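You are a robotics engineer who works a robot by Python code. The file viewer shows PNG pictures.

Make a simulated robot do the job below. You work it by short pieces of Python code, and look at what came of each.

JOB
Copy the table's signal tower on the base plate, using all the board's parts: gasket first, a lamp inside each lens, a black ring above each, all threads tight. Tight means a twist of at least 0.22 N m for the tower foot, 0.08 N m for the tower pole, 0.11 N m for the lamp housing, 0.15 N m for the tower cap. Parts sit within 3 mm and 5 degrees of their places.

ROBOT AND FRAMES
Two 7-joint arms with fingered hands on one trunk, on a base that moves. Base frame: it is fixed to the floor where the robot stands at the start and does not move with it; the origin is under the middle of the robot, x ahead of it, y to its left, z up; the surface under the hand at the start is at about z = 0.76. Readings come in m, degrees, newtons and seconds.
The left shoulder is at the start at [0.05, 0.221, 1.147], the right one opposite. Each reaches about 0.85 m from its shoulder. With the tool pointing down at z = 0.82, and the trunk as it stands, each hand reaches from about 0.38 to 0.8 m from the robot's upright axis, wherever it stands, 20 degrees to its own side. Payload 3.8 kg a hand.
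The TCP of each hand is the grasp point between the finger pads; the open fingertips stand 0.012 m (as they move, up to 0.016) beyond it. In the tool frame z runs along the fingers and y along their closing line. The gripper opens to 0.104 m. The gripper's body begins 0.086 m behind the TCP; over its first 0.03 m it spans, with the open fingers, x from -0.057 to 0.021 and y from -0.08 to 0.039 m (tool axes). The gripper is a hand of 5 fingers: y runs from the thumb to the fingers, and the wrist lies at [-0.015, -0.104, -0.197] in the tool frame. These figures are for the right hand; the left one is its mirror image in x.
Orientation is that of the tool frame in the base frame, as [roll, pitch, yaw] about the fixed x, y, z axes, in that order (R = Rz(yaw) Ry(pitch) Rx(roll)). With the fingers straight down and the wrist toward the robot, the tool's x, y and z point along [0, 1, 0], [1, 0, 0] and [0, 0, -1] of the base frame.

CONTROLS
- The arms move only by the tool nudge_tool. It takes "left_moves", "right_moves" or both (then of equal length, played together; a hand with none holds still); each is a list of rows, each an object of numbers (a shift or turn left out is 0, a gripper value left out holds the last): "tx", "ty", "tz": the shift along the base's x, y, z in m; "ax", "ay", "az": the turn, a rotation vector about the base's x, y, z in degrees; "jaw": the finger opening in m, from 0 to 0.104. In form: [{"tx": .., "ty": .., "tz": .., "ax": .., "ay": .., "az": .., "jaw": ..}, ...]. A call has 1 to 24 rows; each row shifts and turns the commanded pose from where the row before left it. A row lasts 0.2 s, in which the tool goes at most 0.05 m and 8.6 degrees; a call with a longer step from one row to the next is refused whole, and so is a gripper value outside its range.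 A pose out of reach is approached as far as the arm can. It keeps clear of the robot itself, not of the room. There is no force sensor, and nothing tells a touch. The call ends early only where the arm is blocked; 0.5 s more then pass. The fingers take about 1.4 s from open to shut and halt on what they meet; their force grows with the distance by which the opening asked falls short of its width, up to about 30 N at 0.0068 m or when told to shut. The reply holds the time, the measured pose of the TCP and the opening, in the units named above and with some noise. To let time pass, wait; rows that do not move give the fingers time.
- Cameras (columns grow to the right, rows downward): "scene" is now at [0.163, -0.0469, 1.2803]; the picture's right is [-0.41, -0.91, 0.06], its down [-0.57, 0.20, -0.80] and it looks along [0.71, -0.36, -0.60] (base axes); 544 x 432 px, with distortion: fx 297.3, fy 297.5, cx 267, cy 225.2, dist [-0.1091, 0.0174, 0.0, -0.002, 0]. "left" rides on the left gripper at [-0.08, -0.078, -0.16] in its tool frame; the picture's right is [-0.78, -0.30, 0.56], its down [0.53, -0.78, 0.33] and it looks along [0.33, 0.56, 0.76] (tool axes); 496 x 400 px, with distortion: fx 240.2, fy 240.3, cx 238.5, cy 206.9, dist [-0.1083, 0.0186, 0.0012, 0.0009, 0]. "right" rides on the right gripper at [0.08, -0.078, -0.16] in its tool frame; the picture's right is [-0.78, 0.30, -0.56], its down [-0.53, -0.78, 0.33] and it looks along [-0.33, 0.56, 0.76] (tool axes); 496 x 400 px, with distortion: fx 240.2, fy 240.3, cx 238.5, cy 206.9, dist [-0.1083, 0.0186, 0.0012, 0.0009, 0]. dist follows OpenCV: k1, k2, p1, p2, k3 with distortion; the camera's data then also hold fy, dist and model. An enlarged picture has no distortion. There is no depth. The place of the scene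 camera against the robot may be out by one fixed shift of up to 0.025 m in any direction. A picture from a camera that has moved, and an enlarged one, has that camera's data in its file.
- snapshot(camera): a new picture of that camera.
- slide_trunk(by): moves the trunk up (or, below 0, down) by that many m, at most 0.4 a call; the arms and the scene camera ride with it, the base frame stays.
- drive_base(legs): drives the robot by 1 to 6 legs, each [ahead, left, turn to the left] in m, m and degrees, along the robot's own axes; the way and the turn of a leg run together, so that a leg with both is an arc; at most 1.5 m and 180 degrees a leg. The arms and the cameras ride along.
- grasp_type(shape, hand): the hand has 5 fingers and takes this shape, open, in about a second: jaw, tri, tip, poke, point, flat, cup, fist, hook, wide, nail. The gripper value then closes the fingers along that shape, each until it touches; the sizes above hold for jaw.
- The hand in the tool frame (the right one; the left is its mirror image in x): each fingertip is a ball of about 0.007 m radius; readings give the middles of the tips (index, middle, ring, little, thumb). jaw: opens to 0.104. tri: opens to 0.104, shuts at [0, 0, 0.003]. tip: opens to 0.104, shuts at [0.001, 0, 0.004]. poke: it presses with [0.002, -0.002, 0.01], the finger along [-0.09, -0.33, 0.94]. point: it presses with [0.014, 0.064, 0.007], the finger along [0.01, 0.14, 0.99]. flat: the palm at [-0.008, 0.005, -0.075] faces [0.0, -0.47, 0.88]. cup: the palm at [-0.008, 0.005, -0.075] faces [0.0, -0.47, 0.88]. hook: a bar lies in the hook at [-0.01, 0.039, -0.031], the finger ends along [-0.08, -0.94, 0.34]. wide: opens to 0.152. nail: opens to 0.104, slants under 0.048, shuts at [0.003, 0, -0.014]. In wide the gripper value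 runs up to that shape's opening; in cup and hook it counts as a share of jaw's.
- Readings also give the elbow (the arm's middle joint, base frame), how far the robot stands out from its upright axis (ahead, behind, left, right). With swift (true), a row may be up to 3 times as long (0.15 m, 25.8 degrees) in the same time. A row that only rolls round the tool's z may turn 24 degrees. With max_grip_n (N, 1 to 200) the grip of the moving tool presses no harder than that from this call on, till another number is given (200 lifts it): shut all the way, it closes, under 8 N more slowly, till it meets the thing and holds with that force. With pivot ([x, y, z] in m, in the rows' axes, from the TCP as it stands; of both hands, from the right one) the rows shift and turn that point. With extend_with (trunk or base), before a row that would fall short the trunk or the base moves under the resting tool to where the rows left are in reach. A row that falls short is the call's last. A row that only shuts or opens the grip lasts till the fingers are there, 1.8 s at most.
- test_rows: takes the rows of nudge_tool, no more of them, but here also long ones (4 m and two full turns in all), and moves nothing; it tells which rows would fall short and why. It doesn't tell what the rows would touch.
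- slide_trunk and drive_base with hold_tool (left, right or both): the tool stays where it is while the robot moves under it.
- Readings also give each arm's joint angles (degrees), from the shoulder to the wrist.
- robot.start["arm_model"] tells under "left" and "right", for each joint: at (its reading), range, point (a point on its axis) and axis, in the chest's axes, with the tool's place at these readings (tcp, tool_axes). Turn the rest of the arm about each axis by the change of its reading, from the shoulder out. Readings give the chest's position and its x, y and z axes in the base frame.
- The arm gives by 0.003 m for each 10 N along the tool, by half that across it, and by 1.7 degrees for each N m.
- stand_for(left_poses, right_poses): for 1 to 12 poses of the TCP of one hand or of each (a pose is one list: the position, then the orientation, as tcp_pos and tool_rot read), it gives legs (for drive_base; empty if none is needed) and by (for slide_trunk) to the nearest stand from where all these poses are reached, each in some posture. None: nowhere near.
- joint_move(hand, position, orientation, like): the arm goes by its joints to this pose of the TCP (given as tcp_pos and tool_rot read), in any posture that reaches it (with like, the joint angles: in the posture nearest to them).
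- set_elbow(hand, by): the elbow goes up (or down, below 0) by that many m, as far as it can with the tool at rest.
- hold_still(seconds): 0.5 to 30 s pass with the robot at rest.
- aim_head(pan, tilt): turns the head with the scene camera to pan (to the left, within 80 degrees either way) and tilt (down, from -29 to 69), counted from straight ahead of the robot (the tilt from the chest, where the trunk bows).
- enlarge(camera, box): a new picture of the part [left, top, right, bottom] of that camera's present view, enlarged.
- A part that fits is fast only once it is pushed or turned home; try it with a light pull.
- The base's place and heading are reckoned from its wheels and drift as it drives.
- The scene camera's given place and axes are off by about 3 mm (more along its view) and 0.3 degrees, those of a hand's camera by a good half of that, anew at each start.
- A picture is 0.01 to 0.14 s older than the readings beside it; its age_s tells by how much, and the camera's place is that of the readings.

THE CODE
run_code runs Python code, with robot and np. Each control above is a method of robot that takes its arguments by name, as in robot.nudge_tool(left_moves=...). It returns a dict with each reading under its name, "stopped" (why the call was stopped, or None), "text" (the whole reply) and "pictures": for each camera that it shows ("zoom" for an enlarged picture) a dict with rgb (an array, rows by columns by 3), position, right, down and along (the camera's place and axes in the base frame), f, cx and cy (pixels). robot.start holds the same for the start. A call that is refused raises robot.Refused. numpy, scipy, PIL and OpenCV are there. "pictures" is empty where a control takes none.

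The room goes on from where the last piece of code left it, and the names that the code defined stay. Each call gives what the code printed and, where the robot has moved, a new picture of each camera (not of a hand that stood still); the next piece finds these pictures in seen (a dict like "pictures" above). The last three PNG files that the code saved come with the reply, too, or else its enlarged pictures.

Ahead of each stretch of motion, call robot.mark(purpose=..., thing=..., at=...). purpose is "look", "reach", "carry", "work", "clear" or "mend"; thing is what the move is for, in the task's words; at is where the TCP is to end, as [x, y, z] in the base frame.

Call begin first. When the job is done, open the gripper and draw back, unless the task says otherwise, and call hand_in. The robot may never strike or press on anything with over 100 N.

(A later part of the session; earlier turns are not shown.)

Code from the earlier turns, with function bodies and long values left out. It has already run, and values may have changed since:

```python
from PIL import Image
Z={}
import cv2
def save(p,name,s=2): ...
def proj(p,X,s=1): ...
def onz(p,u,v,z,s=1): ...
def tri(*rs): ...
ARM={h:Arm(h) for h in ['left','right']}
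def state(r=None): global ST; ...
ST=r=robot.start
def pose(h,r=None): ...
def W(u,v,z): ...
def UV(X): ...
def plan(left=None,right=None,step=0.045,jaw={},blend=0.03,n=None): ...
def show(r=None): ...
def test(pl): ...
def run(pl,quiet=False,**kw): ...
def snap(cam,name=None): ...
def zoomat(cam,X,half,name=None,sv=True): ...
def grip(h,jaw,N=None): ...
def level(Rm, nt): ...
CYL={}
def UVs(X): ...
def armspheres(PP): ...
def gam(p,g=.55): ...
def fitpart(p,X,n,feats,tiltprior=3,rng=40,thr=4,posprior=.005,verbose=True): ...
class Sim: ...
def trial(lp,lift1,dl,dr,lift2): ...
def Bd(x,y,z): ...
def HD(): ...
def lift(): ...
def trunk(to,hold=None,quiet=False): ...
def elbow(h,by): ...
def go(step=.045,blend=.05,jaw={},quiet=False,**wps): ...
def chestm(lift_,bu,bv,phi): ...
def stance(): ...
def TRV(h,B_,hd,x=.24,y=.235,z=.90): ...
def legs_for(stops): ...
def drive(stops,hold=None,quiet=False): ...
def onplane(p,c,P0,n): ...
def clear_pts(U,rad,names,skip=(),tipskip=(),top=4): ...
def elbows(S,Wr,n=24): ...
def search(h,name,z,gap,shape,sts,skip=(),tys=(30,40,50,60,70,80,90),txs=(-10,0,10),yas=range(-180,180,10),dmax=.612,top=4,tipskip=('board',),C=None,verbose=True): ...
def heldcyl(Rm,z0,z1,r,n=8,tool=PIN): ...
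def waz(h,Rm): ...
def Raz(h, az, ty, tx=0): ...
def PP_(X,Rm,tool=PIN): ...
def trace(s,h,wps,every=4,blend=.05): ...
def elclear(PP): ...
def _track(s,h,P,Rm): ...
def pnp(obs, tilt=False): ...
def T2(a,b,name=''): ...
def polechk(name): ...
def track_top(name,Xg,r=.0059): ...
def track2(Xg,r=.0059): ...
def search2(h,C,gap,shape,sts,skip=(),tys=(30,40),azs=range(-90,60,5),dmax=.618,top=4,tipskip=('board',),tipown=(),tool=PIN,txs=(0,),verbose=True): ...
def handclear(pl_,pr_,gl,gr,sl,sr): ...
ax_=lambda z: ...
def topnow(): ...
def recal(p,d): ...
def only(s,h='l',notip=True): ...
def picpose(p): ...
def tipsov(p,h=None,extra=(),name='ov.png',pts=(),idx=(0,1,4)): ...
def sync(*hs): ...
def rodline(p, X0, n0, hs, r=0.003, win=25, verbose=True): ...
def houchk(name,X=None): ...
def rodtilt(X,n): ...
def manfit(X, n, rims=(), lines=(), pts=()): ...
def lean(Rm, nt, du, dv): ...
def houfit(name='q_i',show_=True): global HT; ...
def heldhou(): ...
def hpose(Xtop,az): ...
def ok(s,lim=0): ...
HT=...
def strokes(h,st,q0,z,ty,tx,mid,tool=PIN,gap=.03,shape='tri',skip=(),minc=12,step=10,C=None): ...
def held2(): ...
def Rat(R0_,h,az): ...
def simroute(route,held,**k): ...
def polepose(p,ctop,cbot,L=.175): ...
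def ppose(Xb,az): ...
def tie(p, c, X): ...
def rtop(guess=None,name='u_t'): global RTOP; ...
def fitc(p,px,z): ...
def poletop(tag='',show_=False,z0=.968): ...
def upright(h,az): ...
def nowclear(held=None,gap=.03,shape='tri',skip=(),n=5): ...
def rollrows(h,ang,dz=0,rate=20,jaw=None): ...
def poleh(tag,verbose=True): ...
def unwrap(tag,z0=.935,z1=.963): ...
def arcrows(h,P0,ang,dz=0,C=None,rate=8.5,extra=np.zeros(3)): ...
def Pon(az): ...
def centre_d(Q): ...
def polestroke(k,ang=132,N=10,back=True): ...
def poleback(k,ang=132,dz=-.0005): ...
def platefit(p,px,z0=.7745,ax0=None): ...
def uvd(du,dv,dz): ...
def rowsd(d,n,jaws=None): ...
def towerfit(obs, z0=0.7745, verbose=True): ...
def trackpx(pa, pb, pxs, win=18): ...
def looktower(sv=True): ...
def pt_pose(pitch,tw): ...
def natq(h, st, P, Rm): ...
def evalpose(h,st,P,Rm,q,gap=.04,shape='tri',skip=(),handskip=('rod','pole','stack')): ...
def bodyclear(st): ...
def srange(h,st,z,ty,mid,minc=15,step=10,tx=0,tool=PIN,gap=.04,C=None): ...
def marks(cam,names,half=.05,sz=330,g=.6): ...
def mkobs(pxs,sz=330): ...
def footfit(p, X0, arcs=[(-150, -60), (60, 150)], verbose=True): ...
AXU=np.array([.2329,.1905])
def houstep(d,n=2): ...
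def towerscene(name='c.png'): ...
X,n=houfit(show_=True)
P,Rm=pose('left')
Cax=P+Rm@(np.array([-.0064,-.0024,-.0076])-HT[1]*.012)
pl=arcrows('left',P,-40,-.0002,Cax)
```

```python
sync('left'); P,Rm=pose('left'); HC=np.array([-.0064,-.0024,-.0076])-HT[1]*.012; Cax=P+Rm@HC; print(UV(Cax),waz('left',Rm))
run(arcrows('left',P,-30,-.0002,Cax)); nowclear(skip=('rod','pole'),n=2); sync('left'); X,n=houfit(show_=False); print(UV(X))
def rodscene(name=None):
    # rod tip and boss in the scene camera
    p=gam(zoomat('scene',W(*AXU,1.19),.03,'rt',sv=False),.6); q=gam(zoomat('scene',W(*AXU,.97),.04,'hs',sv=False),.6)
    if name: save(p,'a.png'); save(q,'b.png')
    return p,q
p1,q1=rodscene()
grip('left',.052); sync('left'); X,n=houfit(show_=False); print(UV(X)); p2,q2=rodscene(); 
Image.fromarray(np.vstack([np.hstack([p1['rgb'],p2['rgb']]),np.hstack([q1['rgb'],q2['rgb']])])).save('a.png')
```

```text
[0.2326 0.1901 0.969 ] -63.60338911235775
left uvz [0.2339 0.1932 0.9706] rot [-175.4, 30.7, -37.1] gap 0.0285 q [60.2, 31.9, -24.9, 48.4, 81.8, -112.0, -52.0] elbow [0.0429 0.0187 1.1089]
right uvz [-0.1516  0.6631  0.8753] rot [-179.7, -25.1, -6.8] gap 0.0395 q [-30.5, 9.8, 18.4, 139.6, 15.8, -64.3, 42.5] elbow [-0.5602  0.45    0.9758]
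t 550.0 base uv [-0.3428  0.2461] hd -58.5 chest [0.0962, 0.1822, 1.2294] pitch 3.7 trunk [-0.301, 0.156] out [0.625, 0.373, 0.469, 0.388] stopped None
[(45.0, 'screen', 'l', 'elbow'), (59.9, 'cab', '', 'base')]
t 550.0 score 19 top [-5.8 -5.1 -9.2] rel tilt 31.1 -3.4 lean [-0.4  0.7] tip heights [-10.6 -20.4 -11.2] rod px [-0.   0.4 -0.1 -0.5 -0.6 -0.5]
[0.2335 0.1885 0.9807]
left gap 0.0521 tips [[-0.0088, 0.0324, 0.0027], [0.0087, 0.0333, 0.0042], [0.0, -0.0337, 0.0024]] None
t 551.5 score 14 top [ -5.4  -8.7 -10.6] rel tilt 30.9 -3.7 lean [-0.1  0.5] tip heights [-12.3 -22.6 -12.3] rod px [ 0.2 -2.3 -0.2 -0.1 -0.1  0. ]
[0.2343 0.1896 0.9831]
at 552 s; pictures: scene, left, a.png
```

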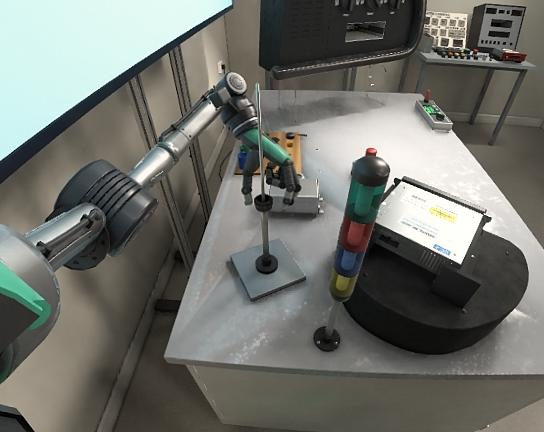

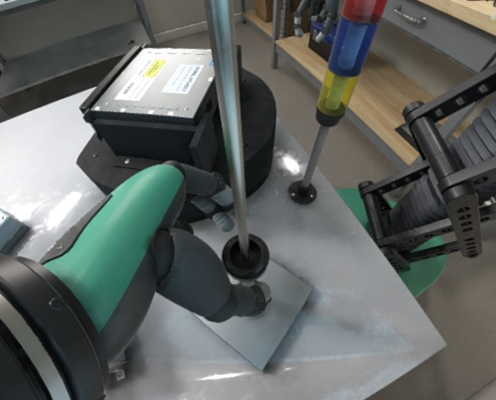

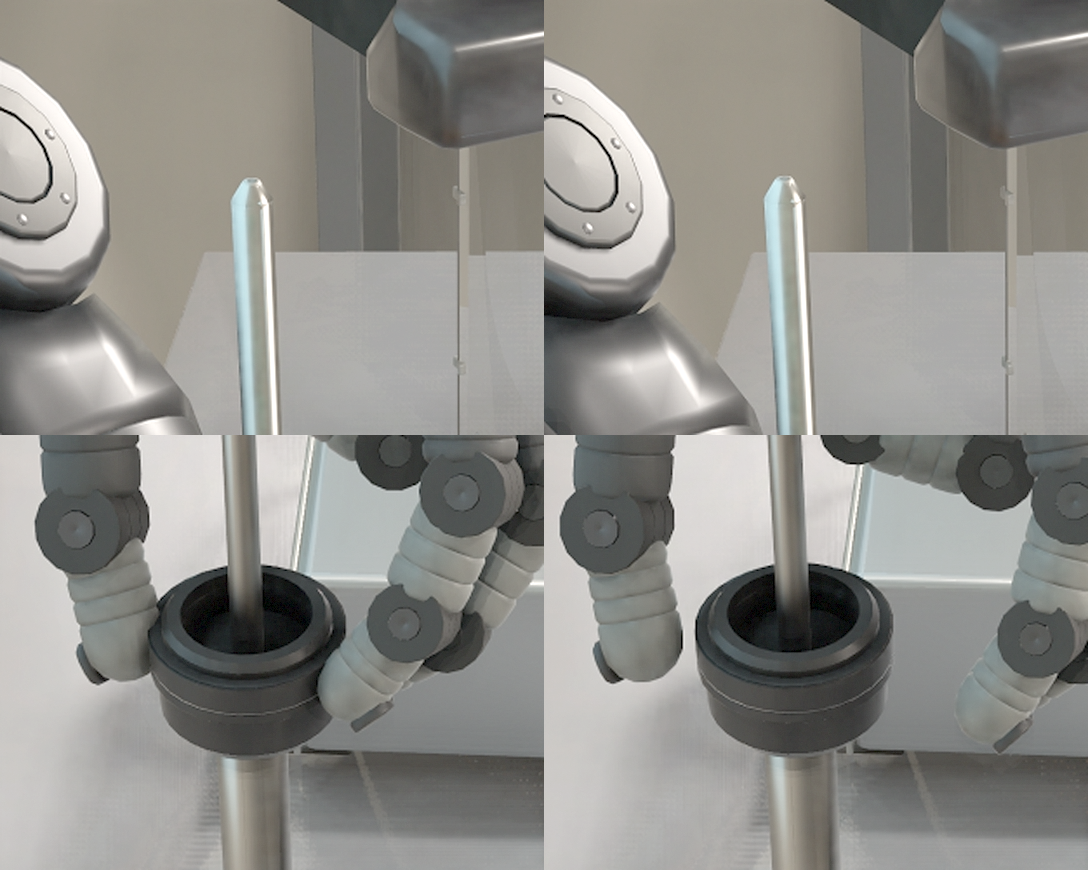

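```python
from scipy.signal import fftconvolve
HT0=[np.array([-.0064,-.0024,-.0076]),np.array(HT[1])]; HT0[1]=np.array([-np.sin(np.radians(30.8)),-np.sin(np.radians(3.6)),-np.cos(np.radians(30.8))]); HT0[1]/=np.linalg.norm(HT0[1])
HERR=np.array([0,.0017,0])
def rodtip(verbose=True):
    # height of the rod tip above the boss, from the fixed scene camera
    p=gam(zoomat('scene',W(*AXU,1.19),.03,'rt',sv=False),.6); b=gam(zoomat('scene',W(*AXU,.80),.035,'rb',sv=False),.6); h=gam(zoomat('scene',W(*AXU,.97),.035,'rh',sv=False),.6)
    Xb=footfit(b,W(*AXU,.808)+uvd(0,-.004,0),arcs=[(-150,150)],verbose=False); Xb=onz(b,*proj(b,Xb)[0],.808)
    F=[(0,.012,[(-150,150)]),(-.0025,.018,(-80,80)),(-.0085,.018,(-70,70))]
    Xh,_=fitpart(h,np.r_[Xb[:2],.977],np.array([0,0,1.]),F,tiltprior=.01,posprior=.004,rng=30,verbose=False)
    o=h['position']; d=(Xh-o)/np.linalg.norm(Xh-o); Q,e=tri((o,d),(Xb,np.array([0,0,1.])))
    if verbose: print('t',ST['time'],'boss',UV(Xb),'housing top above boss %.2f'%((Q[2]-.808)*1e3),'miss',e)
    return Xb,Q
def arcposes(h,C,R0_,tool,az0,az1,n=None):
    n=n or int(abs(az1-az0)/8)+1; return [PP_(C,Rat(R0_,h,a),tool) for a in np.linspace(az0,az1,n+1)[1:]]
rodtip(); rodtip()
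P,Rm=pose('left'); az=waz('left',Rm); Rv=level(Rm,HT0[1]); Ctrue=X+Rm@HERR; print(UV(P),UV(Ctrue),az)
HG=HT0[0]+HERR-HT0[1]*.003   # grip 3 mm higher than before
wp=[PP_(Ctrue,Rat(Rv,'left',az-4),HG)]+arcposes('left',Ctrue,Rv,HG,az-4,-188)
pl=plan(left=wp,step=.049,blend=0); print(len(pl['left_moves']),test(pl)[:30])
run(pl); nowclear(skip=('rod','pole'),n=2); sync('left'); HT=[HT0[0].copy(),HT0[1].copy()]; X,n=houfit(show_=True); print(UV(X))
```

```text
t 551.5 boss [0.2341 0.1858 0.808 ] housing top above boss 170.96 miss [0.0, 0.0]
t 551.5 boss [0.2341 0.1857 0.808 ] housing top above boss 170.93 miss [0.0, 0.0]
[0.2327 0.1973 0.9706] [0.2341 0.1913 0.9829] -33.2039550873858
20 every row is in reach
left fin
left uvz [0.2334 0.187  0.9763] rot [-176.3, 30.8, 116.6] gap 0.0521 q [20.2, 31.6, -18.2, 121.3, -4.9, -107.5, 110.1] elbow [-0.074  -0.0361  0.9919]
right uvz [-0.1513  0.6651  0.875 ] rot [-179.6, -25.1, -6.9] gap 0.0395 q [-30.5, 9.9, 18.5, 139.8, 15.8, -64.5, 42.6] elbow [-0.5567  0.4515  0.9754]
t 555.9 base uv [-0.3428  0.2461] hd -58.6 chest [0.0956, 0.1809, 1.2297] pitch 3.8 trunk [-0.301, 0.156] out [0.525, 0.373, 0.44, 0.389] stopped None
[(40.2, 'model', 'l', 'wr'), (53.6, 'screen', 'l', 'upper')]
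t 555.9 score 31 top [-3.7 -5.2 -5. ] rel tilt 30.9 -2.5 lean [ 0.6 -0.7] tip heights [ -5.6 -15.9  -7. ] rod px [-0.  -0.2  0.2 -0.2  0.1  0.1]
[0.2312 0.1915 0.9817]
at 556 s; pictures: scene, left, a.png
```

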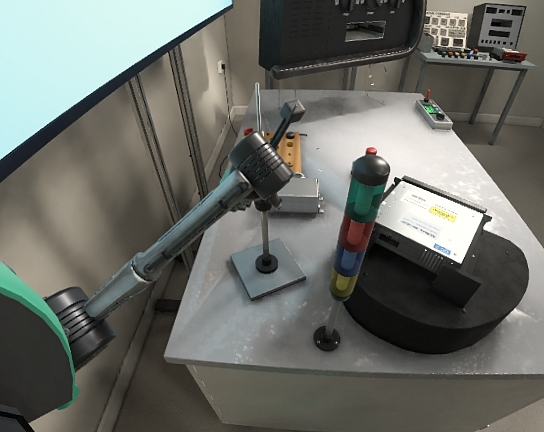

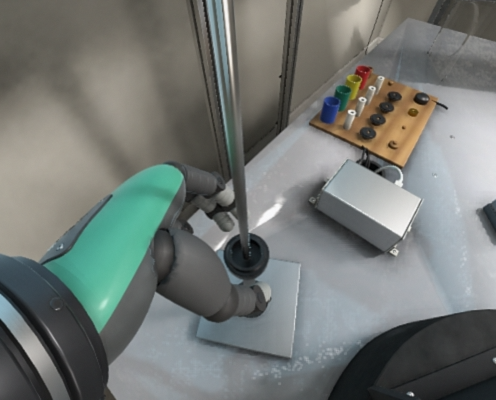

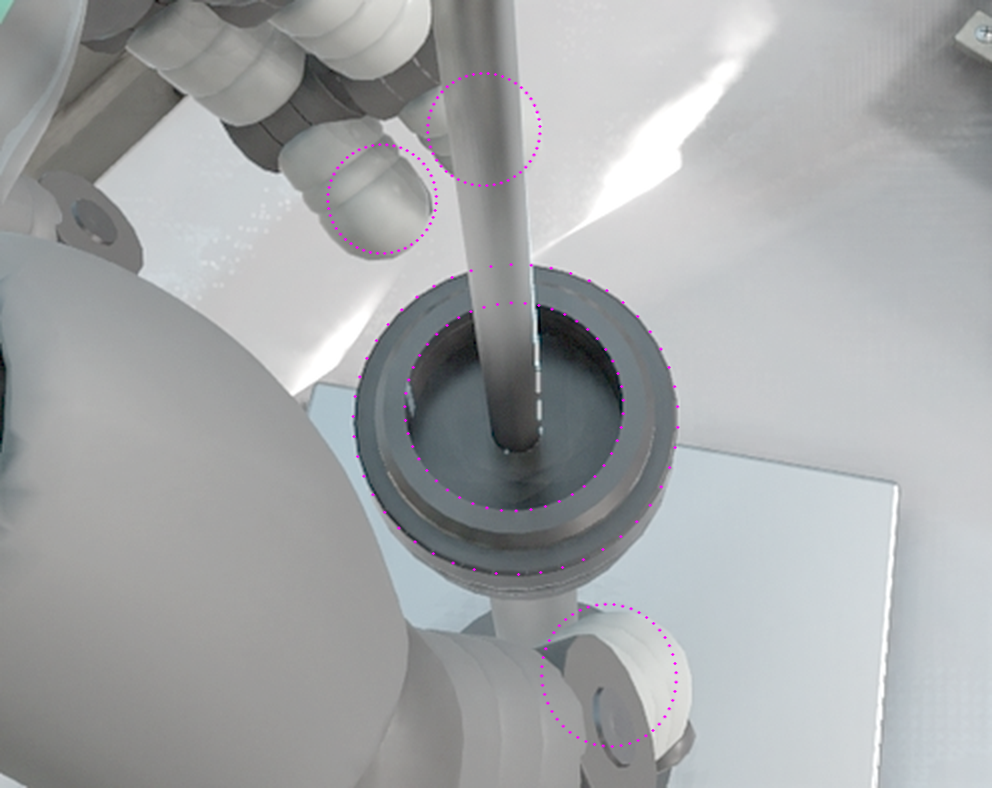

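```python
HERR=np.array([-.0006,.0032,.0004]); HM=HT0[0]-HT0[1]*.003    # where the camera should see the top in a centred grip
def houmeas():
    global HT
    sync('left'); HT=[HM.copy(),HT0[1].copy()]; return houfit(show_=False)
def houclose(N=8):
    X,n=houmeas(); P,Rm=pose('left'); d=X-(P+Rm@HM); d[2]=np.clip(d[2],-.002,.002)
    r=robot.nudge_tool(left_moves=[dict(tx=float(d[0]),ty=float(d[1]),tz=float(d[2]),jaw=.044),dict(jaw=0.)],max_grip_n=N); state(r); print('  closed',r['left_finger_gap'],'corr',(d*1e3).round(1))
def houturn(ang):
    sync('left'); P,Rm=pose('left'); r=run(arcrows('left',P,-ang,-.0015*ang/360,P+Rm@(HM+HERR)),quiet=True); print('  turned to az %.0f'%waz('left',pose('left')[1]),r['left_finger_gap'],np.array(r['left_fingertips'])[[0,1,4]].tolist(),r['left_joint angles'],r['stopped']); nowclear(skip=('rod','pole'),n=2)
def houopen():
    state(robot.nudge_tool(left_moves=[dict(jaw=.05)])); rodtip()
def houback(az1=-188):
    X,n=houmeas(); P,Rm=pose('left'); az=waz('left',Rm); Rv=level(Rm,HT0[1]); C=X+Rm@HERR
    run(plan(left=[PP_(C,Rat(Rv,'left',az-4),HM+HERR)]+arcposes('left',C,Rv,HM+HERR,az-4,az1),step=.049,blend=0),quiet=True); nowclear(skip=('rod','pole'),n=2)
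robot.mark(purpose='work',thing='lamp housing',at=W(*AXU,.974).round(3).tolist())
houclose(); houturn(155); houopen(); houback(); houclose(); houturn(155); houopen(); houmeas(); towerscene()
```

```text
t 555.9 score 32 top [-3.7 -5.2 -5. ] rel tilt 30.9 -2.5 lean [ 0.6 -0.7] tip heights [ -5.6 -15.9  -7. ] rod px [-0.  -0.2  0.2 -0.1  0.1  0.1]
  closed 0.0307 corr [-3.2 -0.4 -0.4]
  turned to az -34 0.0311 [[-0.009, 0.0211, 0.0034], [0.0105, 0.0231, 0.0024], [0.0002, -0.0234, 0.003]] [61.7, 33.8, -28.7, 47.5, 85.9, -111.3, -53.4] None
[(36.2, 'screen', 'l', 'elbow'), (59.6, 'cab', '', 'base')]
t 563.5 boss [0.234  0.1858 0.808 ] housing top above boss 170.34 miss [0.0, 0.0]
t 563.5 score 21 top [-4.5 -0.2 -4.5] rel tilt 30.6 -2.9 lean [-0.2  0.4] tip heights [ -6.1 -15.3  -7.3] rod px [-0.1 -0.2 -0.2 -0.2 -0.3 -0.5]
[(35.9, 'model', 'l', 'wr'), (50.6, 'screen', 'l', 'upper')]
t 568.0 score 20 top [-3.7  1.4 -6.1] rel tilt 31.3 -3.1 lean [ 0.4 -0.4] tip heights [ -6.9 -16.3  -8. ] rod px [-1.8 -2.  -0.3 -0.4  0.2 -0.6]
  closed 0.0317 corr [2.6 2.8 0.1]
  turned to az -33 0.0307 [[-0.0091, 0.0218, 0.0039], [0.0082, 0.0234, 0.003], [-0.0005, -0.0227, 0.0035]] [62.3, 34.2, -30.5, 47.0, 87.2, -111.0, -53.6] None
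[(33.8, 'screen', 'l', 'elbow'), (59.9, 'cab', '', 'base')]
t 575.4 boss [0.234  0.1857 0.808 ] housing top above boss 169.64 miss [0.1, 0.1]
t 575.4 score 9 top [-4.5  0.7 -5. ] rel tilt 31.1 -3.3 lean [-0.3  0.4] tip heights [ -6.9 -16.5  -7.4] rod px [-5.1 -0.2 -0.3 -0.6 -0.5 -0.9]
at 575 s; pictures: scene, left, c.png
```

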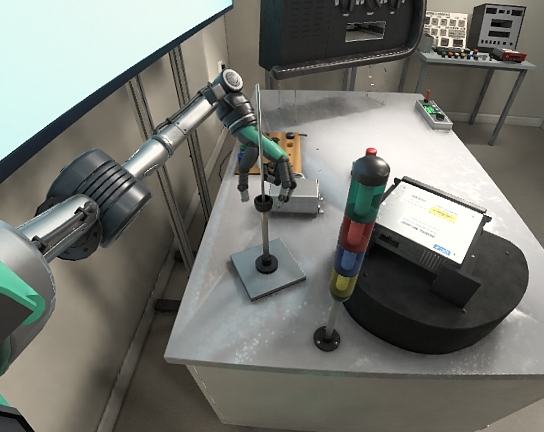

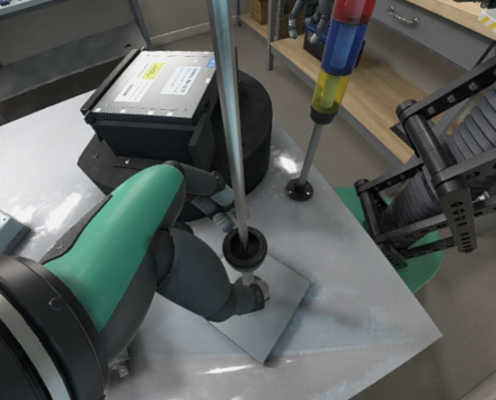

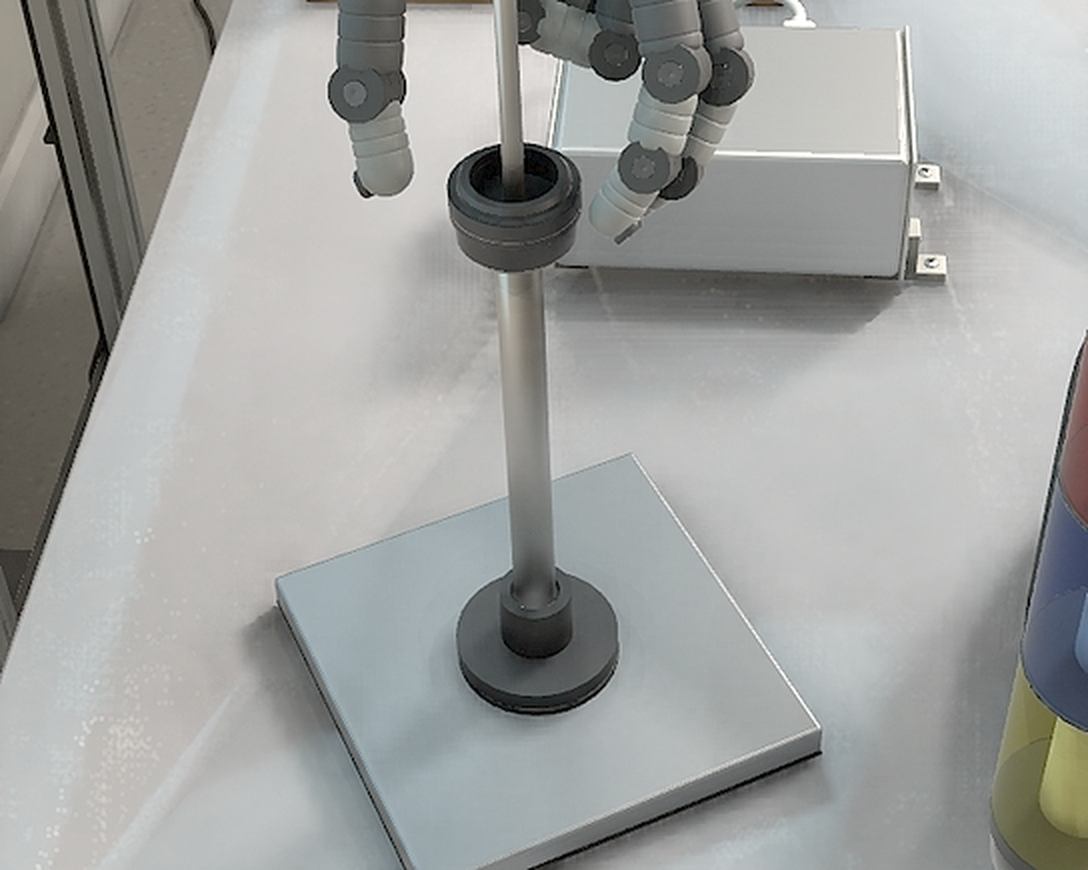

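```python
HERR=np.array([-.0003,.0019,.0002])
for k in (4,5):
    houback(); houclose(); houturn(155); houopen()
houmeas()
```

```text
t 575.4 score 11 top [-4.5  0.7 -5. ] rel tilt 31.0 -3.3 lean [-0.2  0.4] tip heights [ -6.9 -16.5  -7.4] rod px [-5.1 -0.1 -0.3 -0.4 -0.4 -0.6]
[(38.9, 'model', 'l', 'wr'), (44.6, 'screen', 'l', 'upper')]
t 580.0 score 23 top [-3.3 -3.1 -5.1] rel tilt 31.3 -2.8 lean [ 0.6 -0.6] tip heights [ -6.2 -15.8  -7.3] rod px [-0.6 -0.8 -1.2 -0.1 -0.5 -0. ]
  closed 0.0303 corr [-1.4  0.9 -0.7]
  turned to az -33 0.0296 [[-0.009, 0.0213, 0.0041], [0.0087, 0.0214, 0.0034], [-0.0002, -0.0238, 0.0028]] [63.0, 34.2, -32.2, 46.4, 88.4, -110.4, -53.4] None
[(33.8, 'screen', 'l', 'elbow'), (59.9, 'cab', '', 'base')]
t 588.0 boss [0.234  0.1857 0.808 ] housing top above boss 168.98 miss [0.1, 0.1]
t 588.0 score 17 top [-4.9 -3.4 -6. ] rel tilt 31.2 -2.9 lean [-0.1  0.6] tip heights [ -9.6 -17.5  -8.4] rod px [-0.5  0.  -0.3 -0.3 -0.5 -0.6]
STOPPED stopped in row 11 (left hand): the arm was blocked; the commanded pose is now the measured one
[(-10.8, 'screen', 'l', 'upper'), (59.8, 'cab', '', 'base')]
t 591.4 score 34 top [-3.8 -1.9 -4.6] rel tilt 30.6 -2.9 lean [0.6 0.2] tip heights [ -7.8 -15.5  -6.6] rod px [0.3 0.2 0.1 0.3 0.6 0.9]
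  closed 0.0308 corr [ 0.7  0.1 -0.9]
  turned to az -7 0.0297 [[-0.0073, 0.0208, 0.0038], [0.0081, 0.0212, 0.0043], [-0.0003, -0.0237, 0.0039]] [84.6, 20.1, -84.1, 12.5, 113.9, -116.1, -89.9] None
[(59.6, 'cab', '', 'base'), (61.7, 'screen', 'l', 'shoulder')]
t 598.4 boss [0.2341 0.1857 0.808 ] housing top above boss 168.50 miss [0.0, 0.0]
t 598.4 score 9 top [-3.8 -3.2 -6.1] rel tilt 30.7 -2.7 lean [-0.5  0.4] tip heights [ -6.8 -16.4  -7.9] rod px [-1.8 -2.3 -0.2 -0.2 -1.5 -1.6]
at 598 s; pictures: scene, left, 1556_zoom.png, 1558_zoom.png, 1562_zoom.png
```

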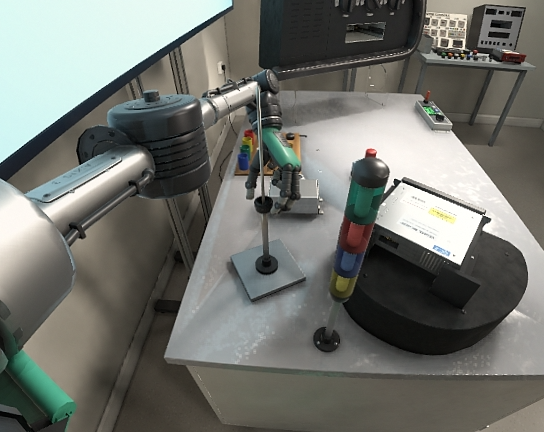

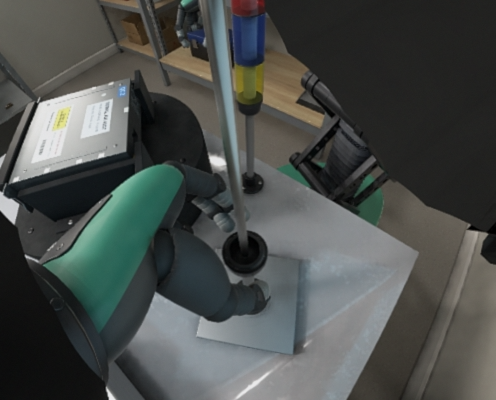

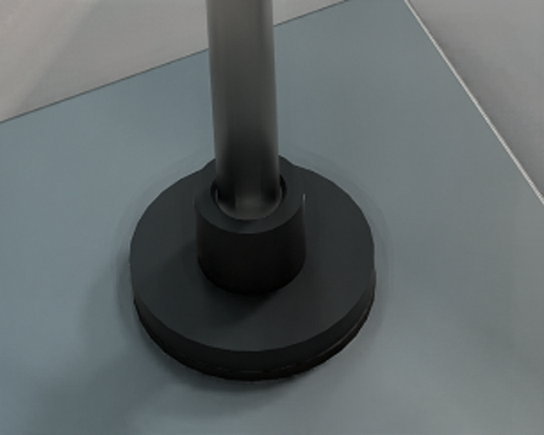

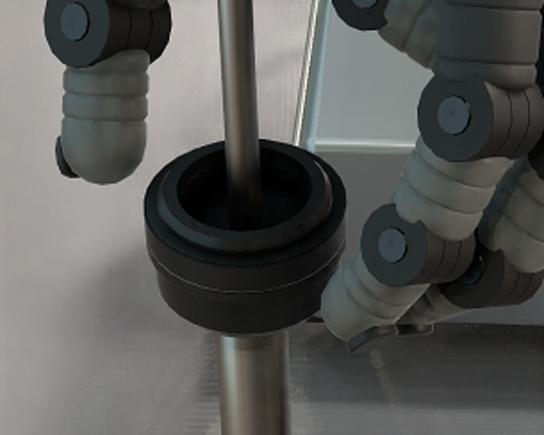

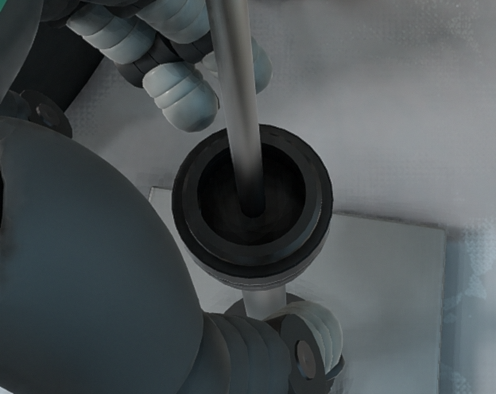

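```python
show(); nowclear(n=6)
def swivel(h,q=None,st=None):
    st=st or Sim().st; q=np.array(ST[h+'_joint angles']) if q is None else q; Pc,Rc=chestm(*st); PP=Pc+ARM[h].fk(q,True)[2]@Rc.T; S,E,Wr=PP[1],PP[3],PP[5]
    a=(Wr-S)/np.linalg.norm(Wr-S); dn=np.array([0,0,-1.]); dn-=a*(dn@a); dn/=np.linalg.norm(dn); out=np.cross(a,dn)*(1 if h=='left' else -1); r=E-S; r-=a*(r@a)
    return round(float(np.degrees(np.arctan2(r@out,r@dn))),1),round(float(np.linalg.norm(r)),3)
for q in ([17.2,34.3,8.8,103.2,59.8,-82.9,15.9],[39.8,35.2,-4.7,74.0,76.9,-100.0,-23.2],[60.2,31.9,-24.9,48.4,81.8,-112.0,-52.0],[20.2,31.6,-18.2,121.3,-4.9,-107.5,110.1],[63.0,34.2,-32.2,46.4,88.4,-110.4,-53.4],ST['left_joint angles']): print(swivel('left',np.array(q)))
P,Rm=pose('left'); C=P+Rm@(HM+HERR); az=waz('left',Rm)
for a1 in (-15,-25,-35):
    s=Sim(gap=.05,shape='tri',skip=('pole',)); s.arms('wb',left=arcposes('left',C,Rm,HM+HERR,az,a1),blend=0); print(a1,swivel('left',s.q['left'])); only(s).rep(3)
    s.elbow('el','left',-.12); print(swivel('left',s.q['left'])); only(s).rep(3)
p=snap('scene'); Image.fromarray(np.hstack([Z['h0']['rgb'],p['rgb']])).save('a.png')
```

```text
left uvz [0.2337 0.191  0.9731] rot [-176.14036854434252, 30.491350645109875, -64.9604842888088] gap 0.0496 q [84.6, 20.1, -84.0, 12.6, 113.8, -116.2, -89.8] elbow [0.0642 0.1042 1.1855]
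right uvz [-0.1514  0.6651  0.875 ] rot [-179.6, -25.1, -6.9] gap 0.0395 q [-30.6, 9.8, 18.3, 139.3, 15.7, -64.1, 42.5] elbow [-0.5592  0.4466  0.9756]
t 598.4 base uv [-0.3428  0.2461] hd -58.6 chest [0.0955, 0.181, 1.23] pitch 3.7 trunk [-0.302, 0.154] out [0.683, 0.373, 0.42, 0.389] stopped None
[(1.1, 'rod', 'l', 'fore'), (5.2, 'pole', 'l', 'tip'), (59.6, 'cab', '', 'base'), (61.6, 'screen', 'l', 'shoulder'), (75.3, 'turn', 'l', 'palm'), (78.4, 'bench', 'r', 'elbow')]
(31.2, 0.223)
(31.4, 0.162)
(38.6, 0.1)
(35.6, 0.254)
(45.2, 0.095)
(86.3, 0.005)
-15 (85.1, 0.054)
  err 0.0002 [(18.3, 'rod', 'l', 'fore', 'wb'), (56.0, 'screen', 'l', 'elbow', 'wb'), (59.6, 'cab', '', 'base', 'wb')]
   left [  83.   32.  -82.   31.  119. -109.  -76.] el uv [0.07 0.05 1.18] body [0.29 0.35]
   right [-31.  10.  18. 139.  16. -64.  42.] el uv [-0.56  0.45  0.98] body [-0.11 -0.28]
(61.6, 0.054)
  err 0.0000 [(56.1, 'screen', 'l', 'elbow', 'el'), (59.6, 'cab', '', 'base', 'el'), (86.9, 'turn', 'l', 'palm', 'el')]
   left [  76.   30.  -56.   31.   97. -115.  -74.] el uv [0.06 0.05 1.16] body [0.29 0.34]
   right [-31.  10.  18. 139.  16. -64.  42.] el uv [-0.56  0.45  0.98] body [-0.11 -0.28]
-25 (84.0, 0.081)
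  err 0.0002 [(17.8, 'screen', 'l', 'elbow', 'wb'), (19.8, 'rod', 'l', 'fore', 'wb'), (59.6, 'cab', '', 'base', 'wb')]
   left [  81.   39.  -79.   41.  122. -102.  -65.] el uv [0.06 0.01 1.18] body [0.27 0.38]
   right [-31.  10.  18. 139.  16. -64.  42.] el uv [-0.56  0.45  0.98] body [-0.11 -0.28]
(44.2, 0.081)
  err 0.0000 [(17.9, 'screen', 'l', 'elbow', 'el'), (59.6, 'cab', '', 'base', 'el'), (92.5, 'turn', 'l', 'middle', 'el')]
   left [  66.   31.  -33.   41.   85. -115.  -62.] el uv [0.05 0.03 1.13] body [0.27 0.36]
   right [-31.  10.  18. 139.  16. -64.  42.] el uv [-0.56  0.45  0.98] body [-0.11 -0.28]
-35 (84.0, 0.104)
  err 0.0002 [(-16.7, 'screen', 'l', 'elbow', 'wb'), (20.0, 'rod', 'l', 'fore', 'wb'), (59.6, 'cab', '', 'base', 'wb')]
   left [ 79.  46. -78.  50. 124. -95. -56.] el uv [ 0.05 -0.02  1.18] body [0.25 0.41]
   right [-31.  10.  18. 139.  16. -64.  42.] el uv [-0.56  0.45  0.98] body [-0.11 -0.28]
(31.0, 0.105)
  err 0.0000 [(-16.6, 'screen', 'l', 'elbow', 'el'), (59.6, 'cab', '', 'base', 'el'), (95.4, 'turn', 'l', 'middle', 'el')]
   left [  58.   30.  -16.   50.   76. -115.  -52.] el uv [0.04 0.03 1.1 ] body [0.25 0.36]
   right [-31.  10.  18. 139.  16. -64.  42.] el uv [-0.56  0.45  0.98] body [-0.11 -0.28]
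at 598 s; pictures: a.png
```

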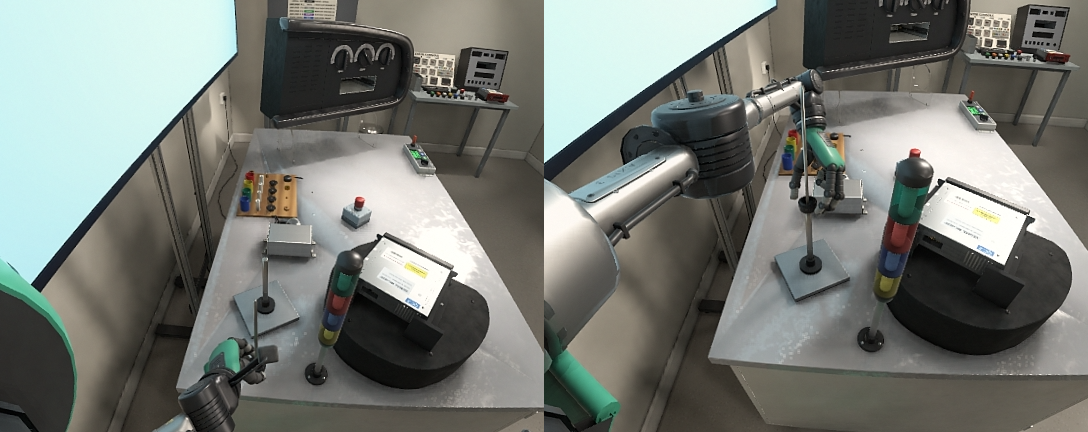

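```python
class Halt(Exception): pass
def run(pl,quiet=False,**kw):
    n=len(next(iter(pl.values())))
    for i in range(0,n,24):
        r=robot.nudge_tool(**{k:v[i:i+24] for k,v in pl.items()},**kw); state(r)
        if r['stopped']: show(r); raise Halt(r['stopped'])
    if not quiet: show(r)
    return r
def armgap(h,skip=()):
    Pc,Rc=chestm(*Sim().st); PP=Pc+ARM[h].fk(np.array(ST[h+'_joint angles']),True)[2]@Rc.T; Xa,rad,names=armspheres(PP); return clear_pts(UVs(Xa),rad,names,skip=skip,top=2)
def backto(a1,C=None):
    sync('left'); P,Rm=pose('left'); az=waz('left',Rm); az=az-360 if az>90 else az; C=P+Rm@(HM+HERR) if C is None else C
    wp=arcposes('left',C,Rm,Rm.T@(C-P),az,a1)
    s=Sim(gap=.05,shape='tri',skip=('pole','rod')).arms('wb',left=wp,blend=0); m=min((v[0],k[0],v[1]) for k,v in only(s).worst.items() if k[0]!='self')
    if m[0]<25: raise Halt(str(m))
    run(plan(left=wp,step=.04,blend=0),quiet=True); print('az %.0f'%waz('left',pose('left')[1]),'swivel',swivel('left'),armgap('left'),'sim',m)
robot.mark(purpose='mend',thing='lamp housing',at=W(*AXU,.973).round(3).tolist())
backto(-17); elbow('left',-.05); print(swivel('left'),armgap('left'))
backto(-28); elbow('left',-.05); print(swivel('left'),armgap('left'))
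```

```text
az -17 swivel (82.6, 0.055) [(41.0, 'rod', 'fore'), (54.2, 'screen', 'elbow')] sim (48.0, 'screen', 'elbow')
left [77.1, 30.3, -62.4, 30.3, 103.5, -112.0, -73.0] [0.0627 0.0488 1.1698] None
(68.0, 0.052) [(39.2, 'rod', 'fore'), (59.6, 'screen', 'elbow')]
Traceback (most recent call last):
  File "code258", line 19, in <module>
    backto(-28); elbow('left',-.05); print(swivel('left'),armgap('left'))
    ~~~~~~^^^^^
  File "code258", line 15, in backto
    if m[0]<25: raise Halt(str(m))
                ^^^^^^^^^^^^^^^^^^
Halt: (13.8, 'screen', 'elbow')
at 600 s; pictures: scene, left
```

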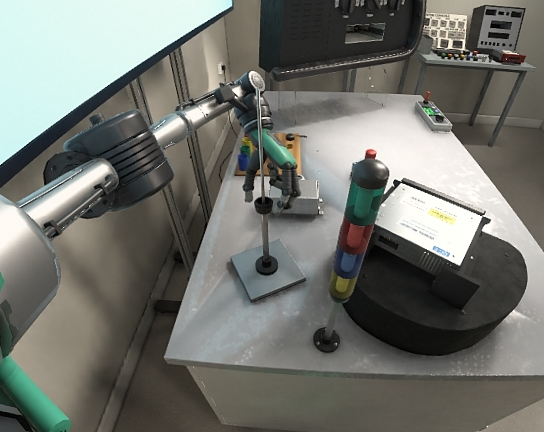

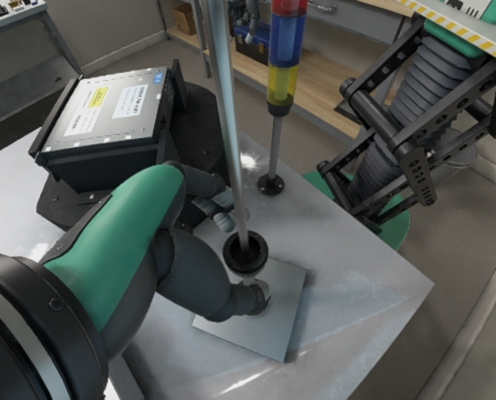

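```python
for a1 in (-24,-32,-42,-60):
    backto(a1); elbow('left',-.06); print('   ',swivel('left'),armgap('left'))
```

```text
az -23 swivel (67.4, 0.071) [(35.9, 'screen', 'elbow'), (53.6, 'rod', 'fore')] sim (27.0, 'screen', 'elbow')
left [69.5, 31.6, -42.8, 37.8, 91.3, -112.8, -64.5] [0.0546 0.0329 1.1443] None
    (51.9, 0.072) [(46.7, 'screen', 'elbow'), (50.7, 'rod', 'fore')]
Traceback (most recent call last):
  File "code259", line 2, in <module>
    backto(a1); elbow('left',-.06); print('   ',swivel('left'),armgap('left'))
    ~~~~~~^^^^
  File "code258", line 15, in backto
    if m[0]<25: raise Halt(str(m))
                ^^^^^^^^^^^^^^^^^^
Halt: (21.7, 'screen', 'elbow')
at 602 s; pictures: scene, left
```

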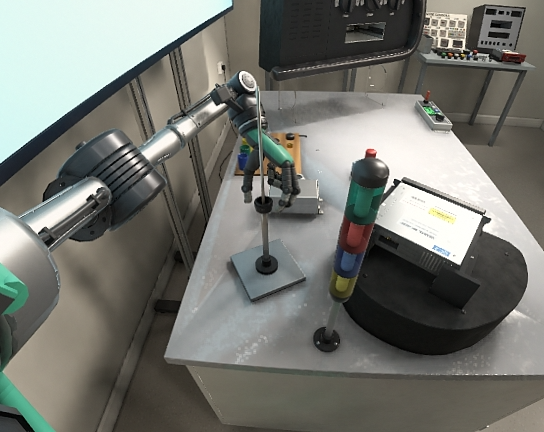

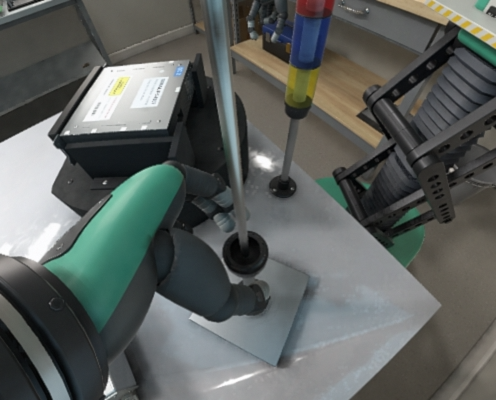

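```python
def backto(a1,C=None,lim=18):
    sync('left'); P,Rm=pose('left'); az=waz('left',Rm); az=az-360 if az>90 else az; C=P+Rm@(HM+HERR) if C is None else C
    wp=arcposes('left',C,Rm,Rm.T@(C-P),az,a1)
    s=Sim(gap=.05,shape='tri',skip=('pole','rod')).arms('wb',left=wp,blend=0); m=min((v[0],k[0],v[1]) for k,v in only(s).worst.items() if k[0]!='self')
    if m[0]<lim: raise Halt(str(m))
    run(plan(left=wp,step=.04,blend=0),quiet=True); print('az %.0f'%waz('left',pose('left')[1]),'swivel',swivel('left'),armgap('left'),'sim',m)
for a1 in (-32,-48):
    backto(a1); elbow('left',-.06); print('   ',swivel('left'),armgap('left'))
```

```text
az -32 swivel (51.7, 0.093) [(26.1, 'screen', 'elbow'), (69.2, 'rod', 'fore')] sim (21.7, 'screen', 'elbow')
left [60.3, 29.4, -20.0, 45.8, 76.4, -114.9, -55.9] [0.0423 0.0273 1.112 ] None
    (33.2, 0.093) [(54.0, 'screen', 'elbow'), (62.9, 'rod', 'fore')]
az -48 swivel (39.7, 0.13) [(31.2, 'screen', 'elbow'), (89.7, 'rod', 'wr')] sim (45.1, 'screen', 'elbow')
left [48.9, 24.8, 2.0, 60.4, 63.6, -114.8, -42.4] [0.0135 0.0308 1.0647] None
    (16.0, 0.13) [(61.6, 'screen', 'shoulder'), (79.0, 'rod', 'fore')]
at 605 s; pictures: scene, left
```

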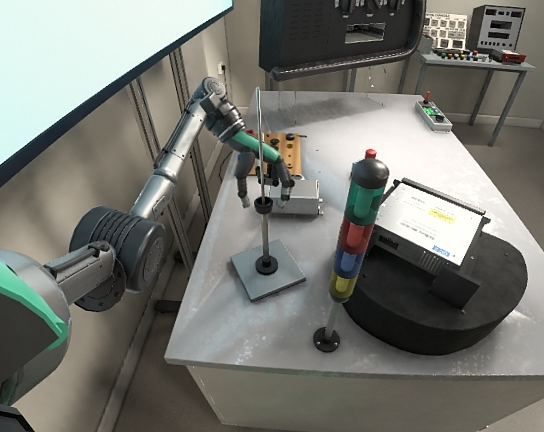

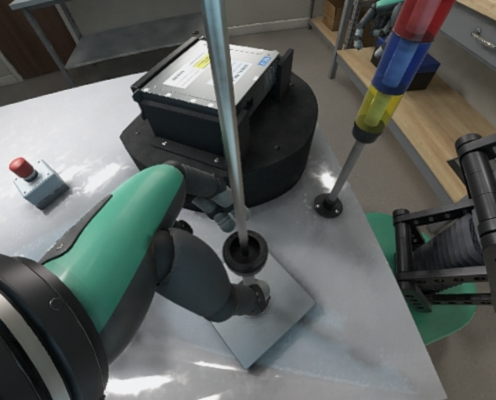

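```python
def houback(a1,lim=22):
    X,n=houmeas(); P,Rm=pose('left'); az=waz('left',Rm); az=az-360 if az>90 else az; Rv=level(Rm,HT0[1]); C=X+Rm@HERR
    wp=[PP_(C,Rat(Rv,'left',az-4),HM+HERR)]+arcposes('left',C,Rv,HM+HERR,az-4,a1)
    s=Sim(gap=.05,shape='tri',skip=('pole','rod')).arms('wb',left=wp,blend=0); m=min((v[0],k[0],v[1]) for k,v in only(s).worst.items() if k[0]!='self')
    if m[0]<lim: raise Halt(str(m))
    run(plan(left=wp,step=.045,blend=0),quiet=True); print('az %.0f'%waz('left',pose('left')[1]),'swivel',swivel('left'),armgap('left'),'sim',m)
robot.mark(purpose='work',thing='lamp housing',at=W(*AXU,.973).round(3).tolist())
houback(-90)
if swivel('left')[0]>33: elbow('left',-.03); print(swivel('left'))
houback(-186); houmeas(); rodtip()
```

```text
t 605.4 score 8 top [-4.2 -2.9 -6.2] rel tilt 30.5 -2.3 lean [0.  0.7] tip heights [ -6.9 -16.4  -8.4] rod px [ 0.2 -4.6  0.4 -5.5  0.4  0.1]
az -89 swivel (26.7, 0.204) [(46.3, 'screen', 'upper'), (88.4, 'rod', 'wr')] sim (59.6, 'cab', 'base')
t 607.5 score 27 top [-4.2 -2.5 -3.4] rel tilt 30.8 -3.4 lean [0.5 0.4] tip heights [ -5.1 -14.7  -5.5] rod px [ 0.7 -0.5 -0.2 -0.1  0.3  1.3]
az 174 swivel (14.4, 0.255) [(44.5, 'model', 'wr'), (61.6, 'screen', 'shoulder')] sim (45.9, 'screen', 'upper')
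t 611.0 score 22 top [-6.1 -2.8 -5.5] rel tilt 31.0 -2.9 lean [ 0.6 -0.6] tip heights [ -7.6 -17.3  -8.5] rod px [-0.  -2.  -0.6 -0.1 -0.1  0.5]
t 611.0 boss [0.2342 0.1857 0.808 ] housing top above boss 169.08 miss [0.1, 0.1]
at 611 s; pictures: scene, left, 1597_zoom.png, 1599_zoom.png, 1601_zoom.png
```

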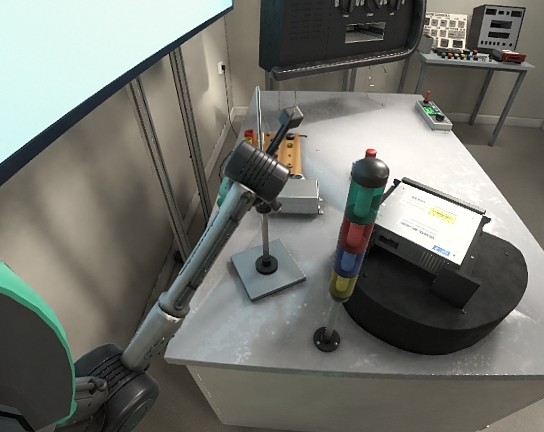

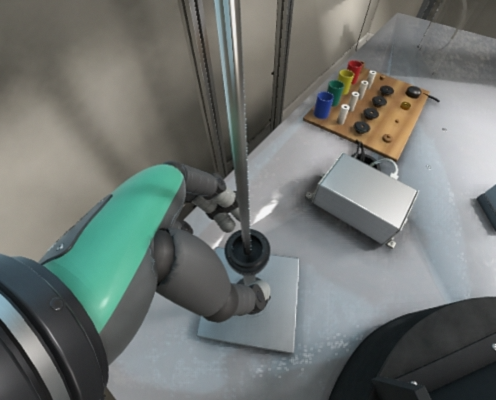

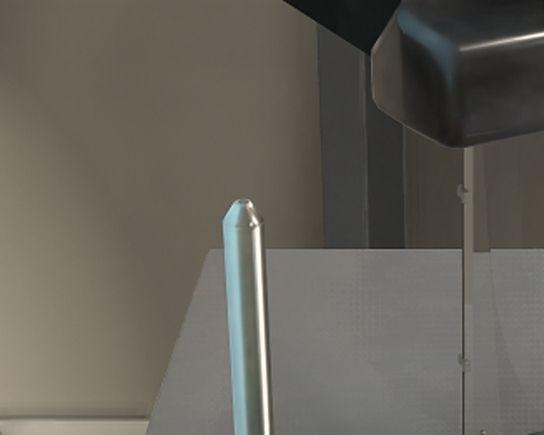

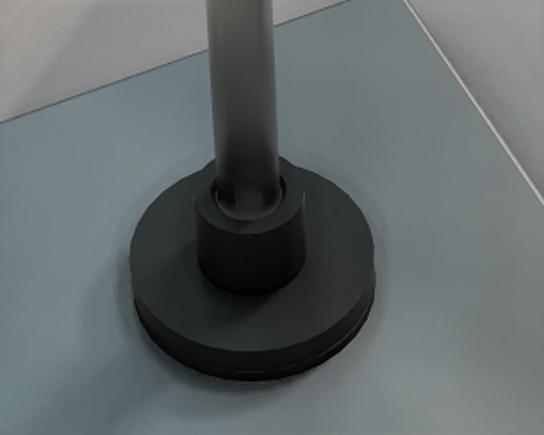

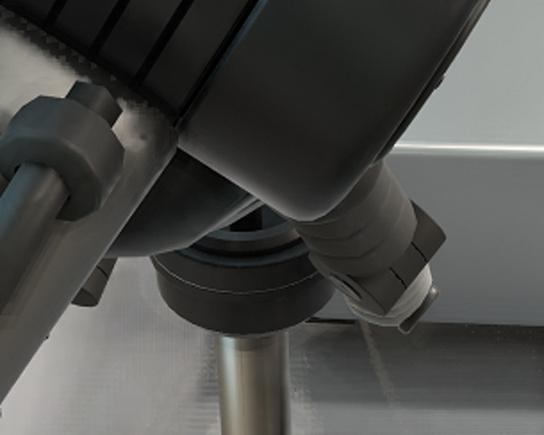

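```python
houclose(); houturn(130); print(swivel('left')); houopen()
```

```text
t 611.0 score 20 top [-6.1 -2.8 -5.6] rel tilt 31.0 -2.9 lean [ 0.6 -0.6] tip heights [ -7.6 -17.2  -8.5] rod px [-0.  -2.  -0.6 -0.1 -0.1  0.6]
  closed 0.0303 corr [-0.2 -0.9  1.1]
  turned to az -56 0.029 [[-0.0079, 0.0217, 0.004], [0.0086, 0.0215, 0.0042], [0.0, -0.0234, 0.0033]] [44.3, 34.5, -7.6, 67.7, 78.1, -103.8, -31.0] None
[(47.1, 'screen', 'l', 'upper'), (59.6, 'cab', '', 'base')]
(31.4, 0.147)
t 618.3 boss [0.2341 0.1858 0.808 ] housing top above boss 168.18 miss [0.0, 0.0]
at 618 s; pictures: scene, left, 1612_zoom.png, 1614_zoom.png, 1616_zoom.png
```

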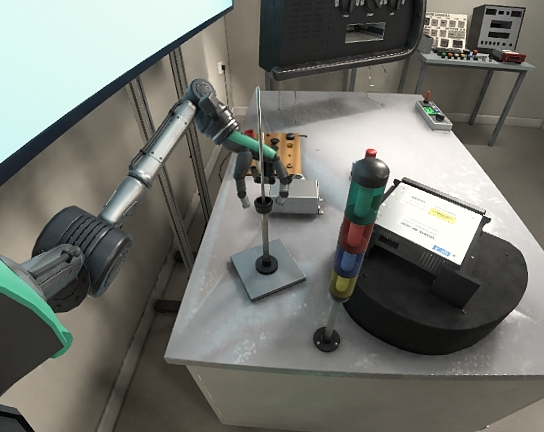

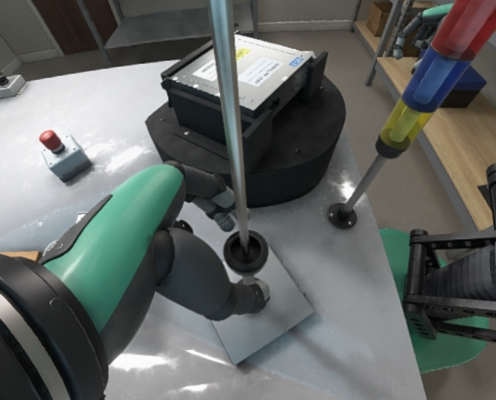

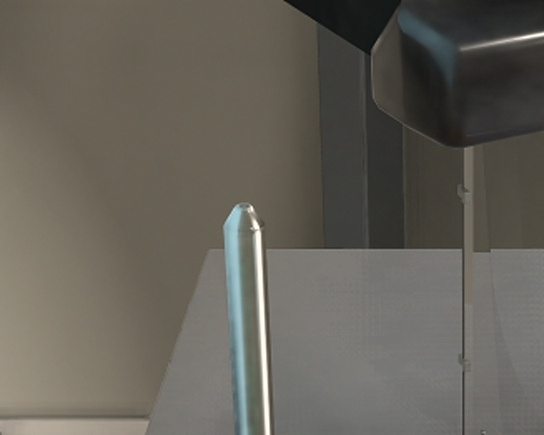

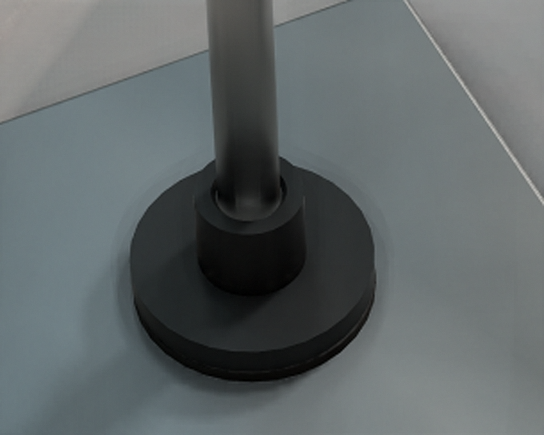

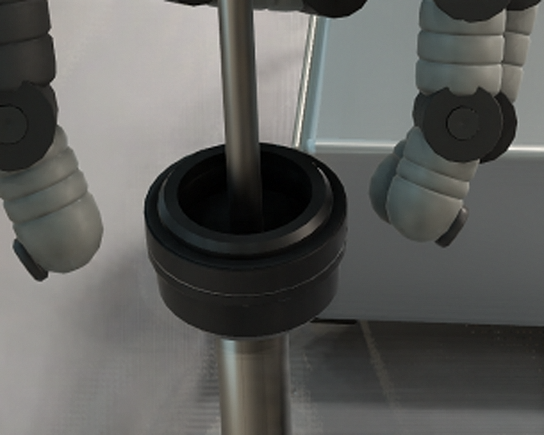

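```python
RT0=Z['rt']
def subshift(a,b,box,rng=25):
    ga,gb=[cv2.GaussianBlur(cv2.cvtColor(gam(x,.6)['rgb'],cv2.COLOR_RGB2GRAY).astype(np.float32),(0,0),1) for x in (a,b)]; l,t,r_,bt=box
    m=cv2.matchTemplate(gb[max(t-rng,0):bt+rng,max(l-rng,0):r_+rng],ga[t:bt,l:r_],cv2.TM_CCOEFF_NORMED); j,i=np.unravel_index(m.argmax(),m.shape)
    f=lambda u,v,w:(u-w)/(2*(u-2*v+w)); return np.array([i+f(*m[j,i-1:i+2])+max(l-rng,0)-l,j+f(*m[j-1:j+2,i])+max(t-rng,0)-t])
def tipdrop():
    p=zoomat('scene',W(*AXU,1.19),.03); a=subshift(RT0,p,(215,190,275,245)); b=subshift(RT0,p,(360,30,480,160)); sc=np.linalg.norm(W(*AXU,1.19)-p['position'])/p['f']*1e3/np.cos(np.radians(22))
    print('tip drop mm %.2f side %.2f'%((a-b)[1]*sc,(a-b)[0]*sc),'bg',b.round(1)); return (a-b)*sc
tipdrop(); houback(-186); houclose(); houturn(130); print(swivel('left')); tipdrop(); houopen(); tipdrop()
```

```text
tip drop mm -0.00 side -0.00 bg [0. 0.]
t 618.3 score 12 top [-3.7 -2.  -3.9] rel tilt 30.6 -2.8 lean [0.4 0.6] tip heights [ -6.2 -14.8  -6.3] rod px [-1.6 -0.6  0.6  0.2  1.   1.3]
az 175 swivel (16.5, 0.254) [(44.3, 'model', 'wr'), (61.6, 'screen', 'shoulder')] sim (36.0, 'screen', 'upper')
t 622.7 score 21 top [-4.4 -2.4 -6.3] rel tilt 31.1 -3.0 lean [ 0.4 -0.5] tip heights [ -8.6 -17.3  -8.6] rod px [-0.6 -1.2 -1.4 -0.1 -0.4 -0.1]
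  closed 0.0311 corr [-0.5  0.9  0.8]
  turned to az -56 0.0306 [[-0.0086, 0.0226, 0.0038], [0.009, 0.0227, 0.0038], [-0.0002, -0.023, 0.003]] [44.8, 35.2, -9.0, 67.0, 79.2, -103.3, -31.3] None
[(45.4, 'screen', 'l', 'upper'), (59.6, 'cab', '', 'base')]
(32.7, 0.146)
tip drop mm 1.32 side -0.92 bg [-0.6 -0.4]
t 629.9 boss [0.234  0.1858 0.808 ] housing top above boss 167.64 miss [0.0, 0.0]
tip drop mm 0.82 side 0.10 bg [-5.4  1.3]
at 630 s; pictures: scene, 1638_zoom.png, 1640_zoom.png, 1642_zoom.png
```

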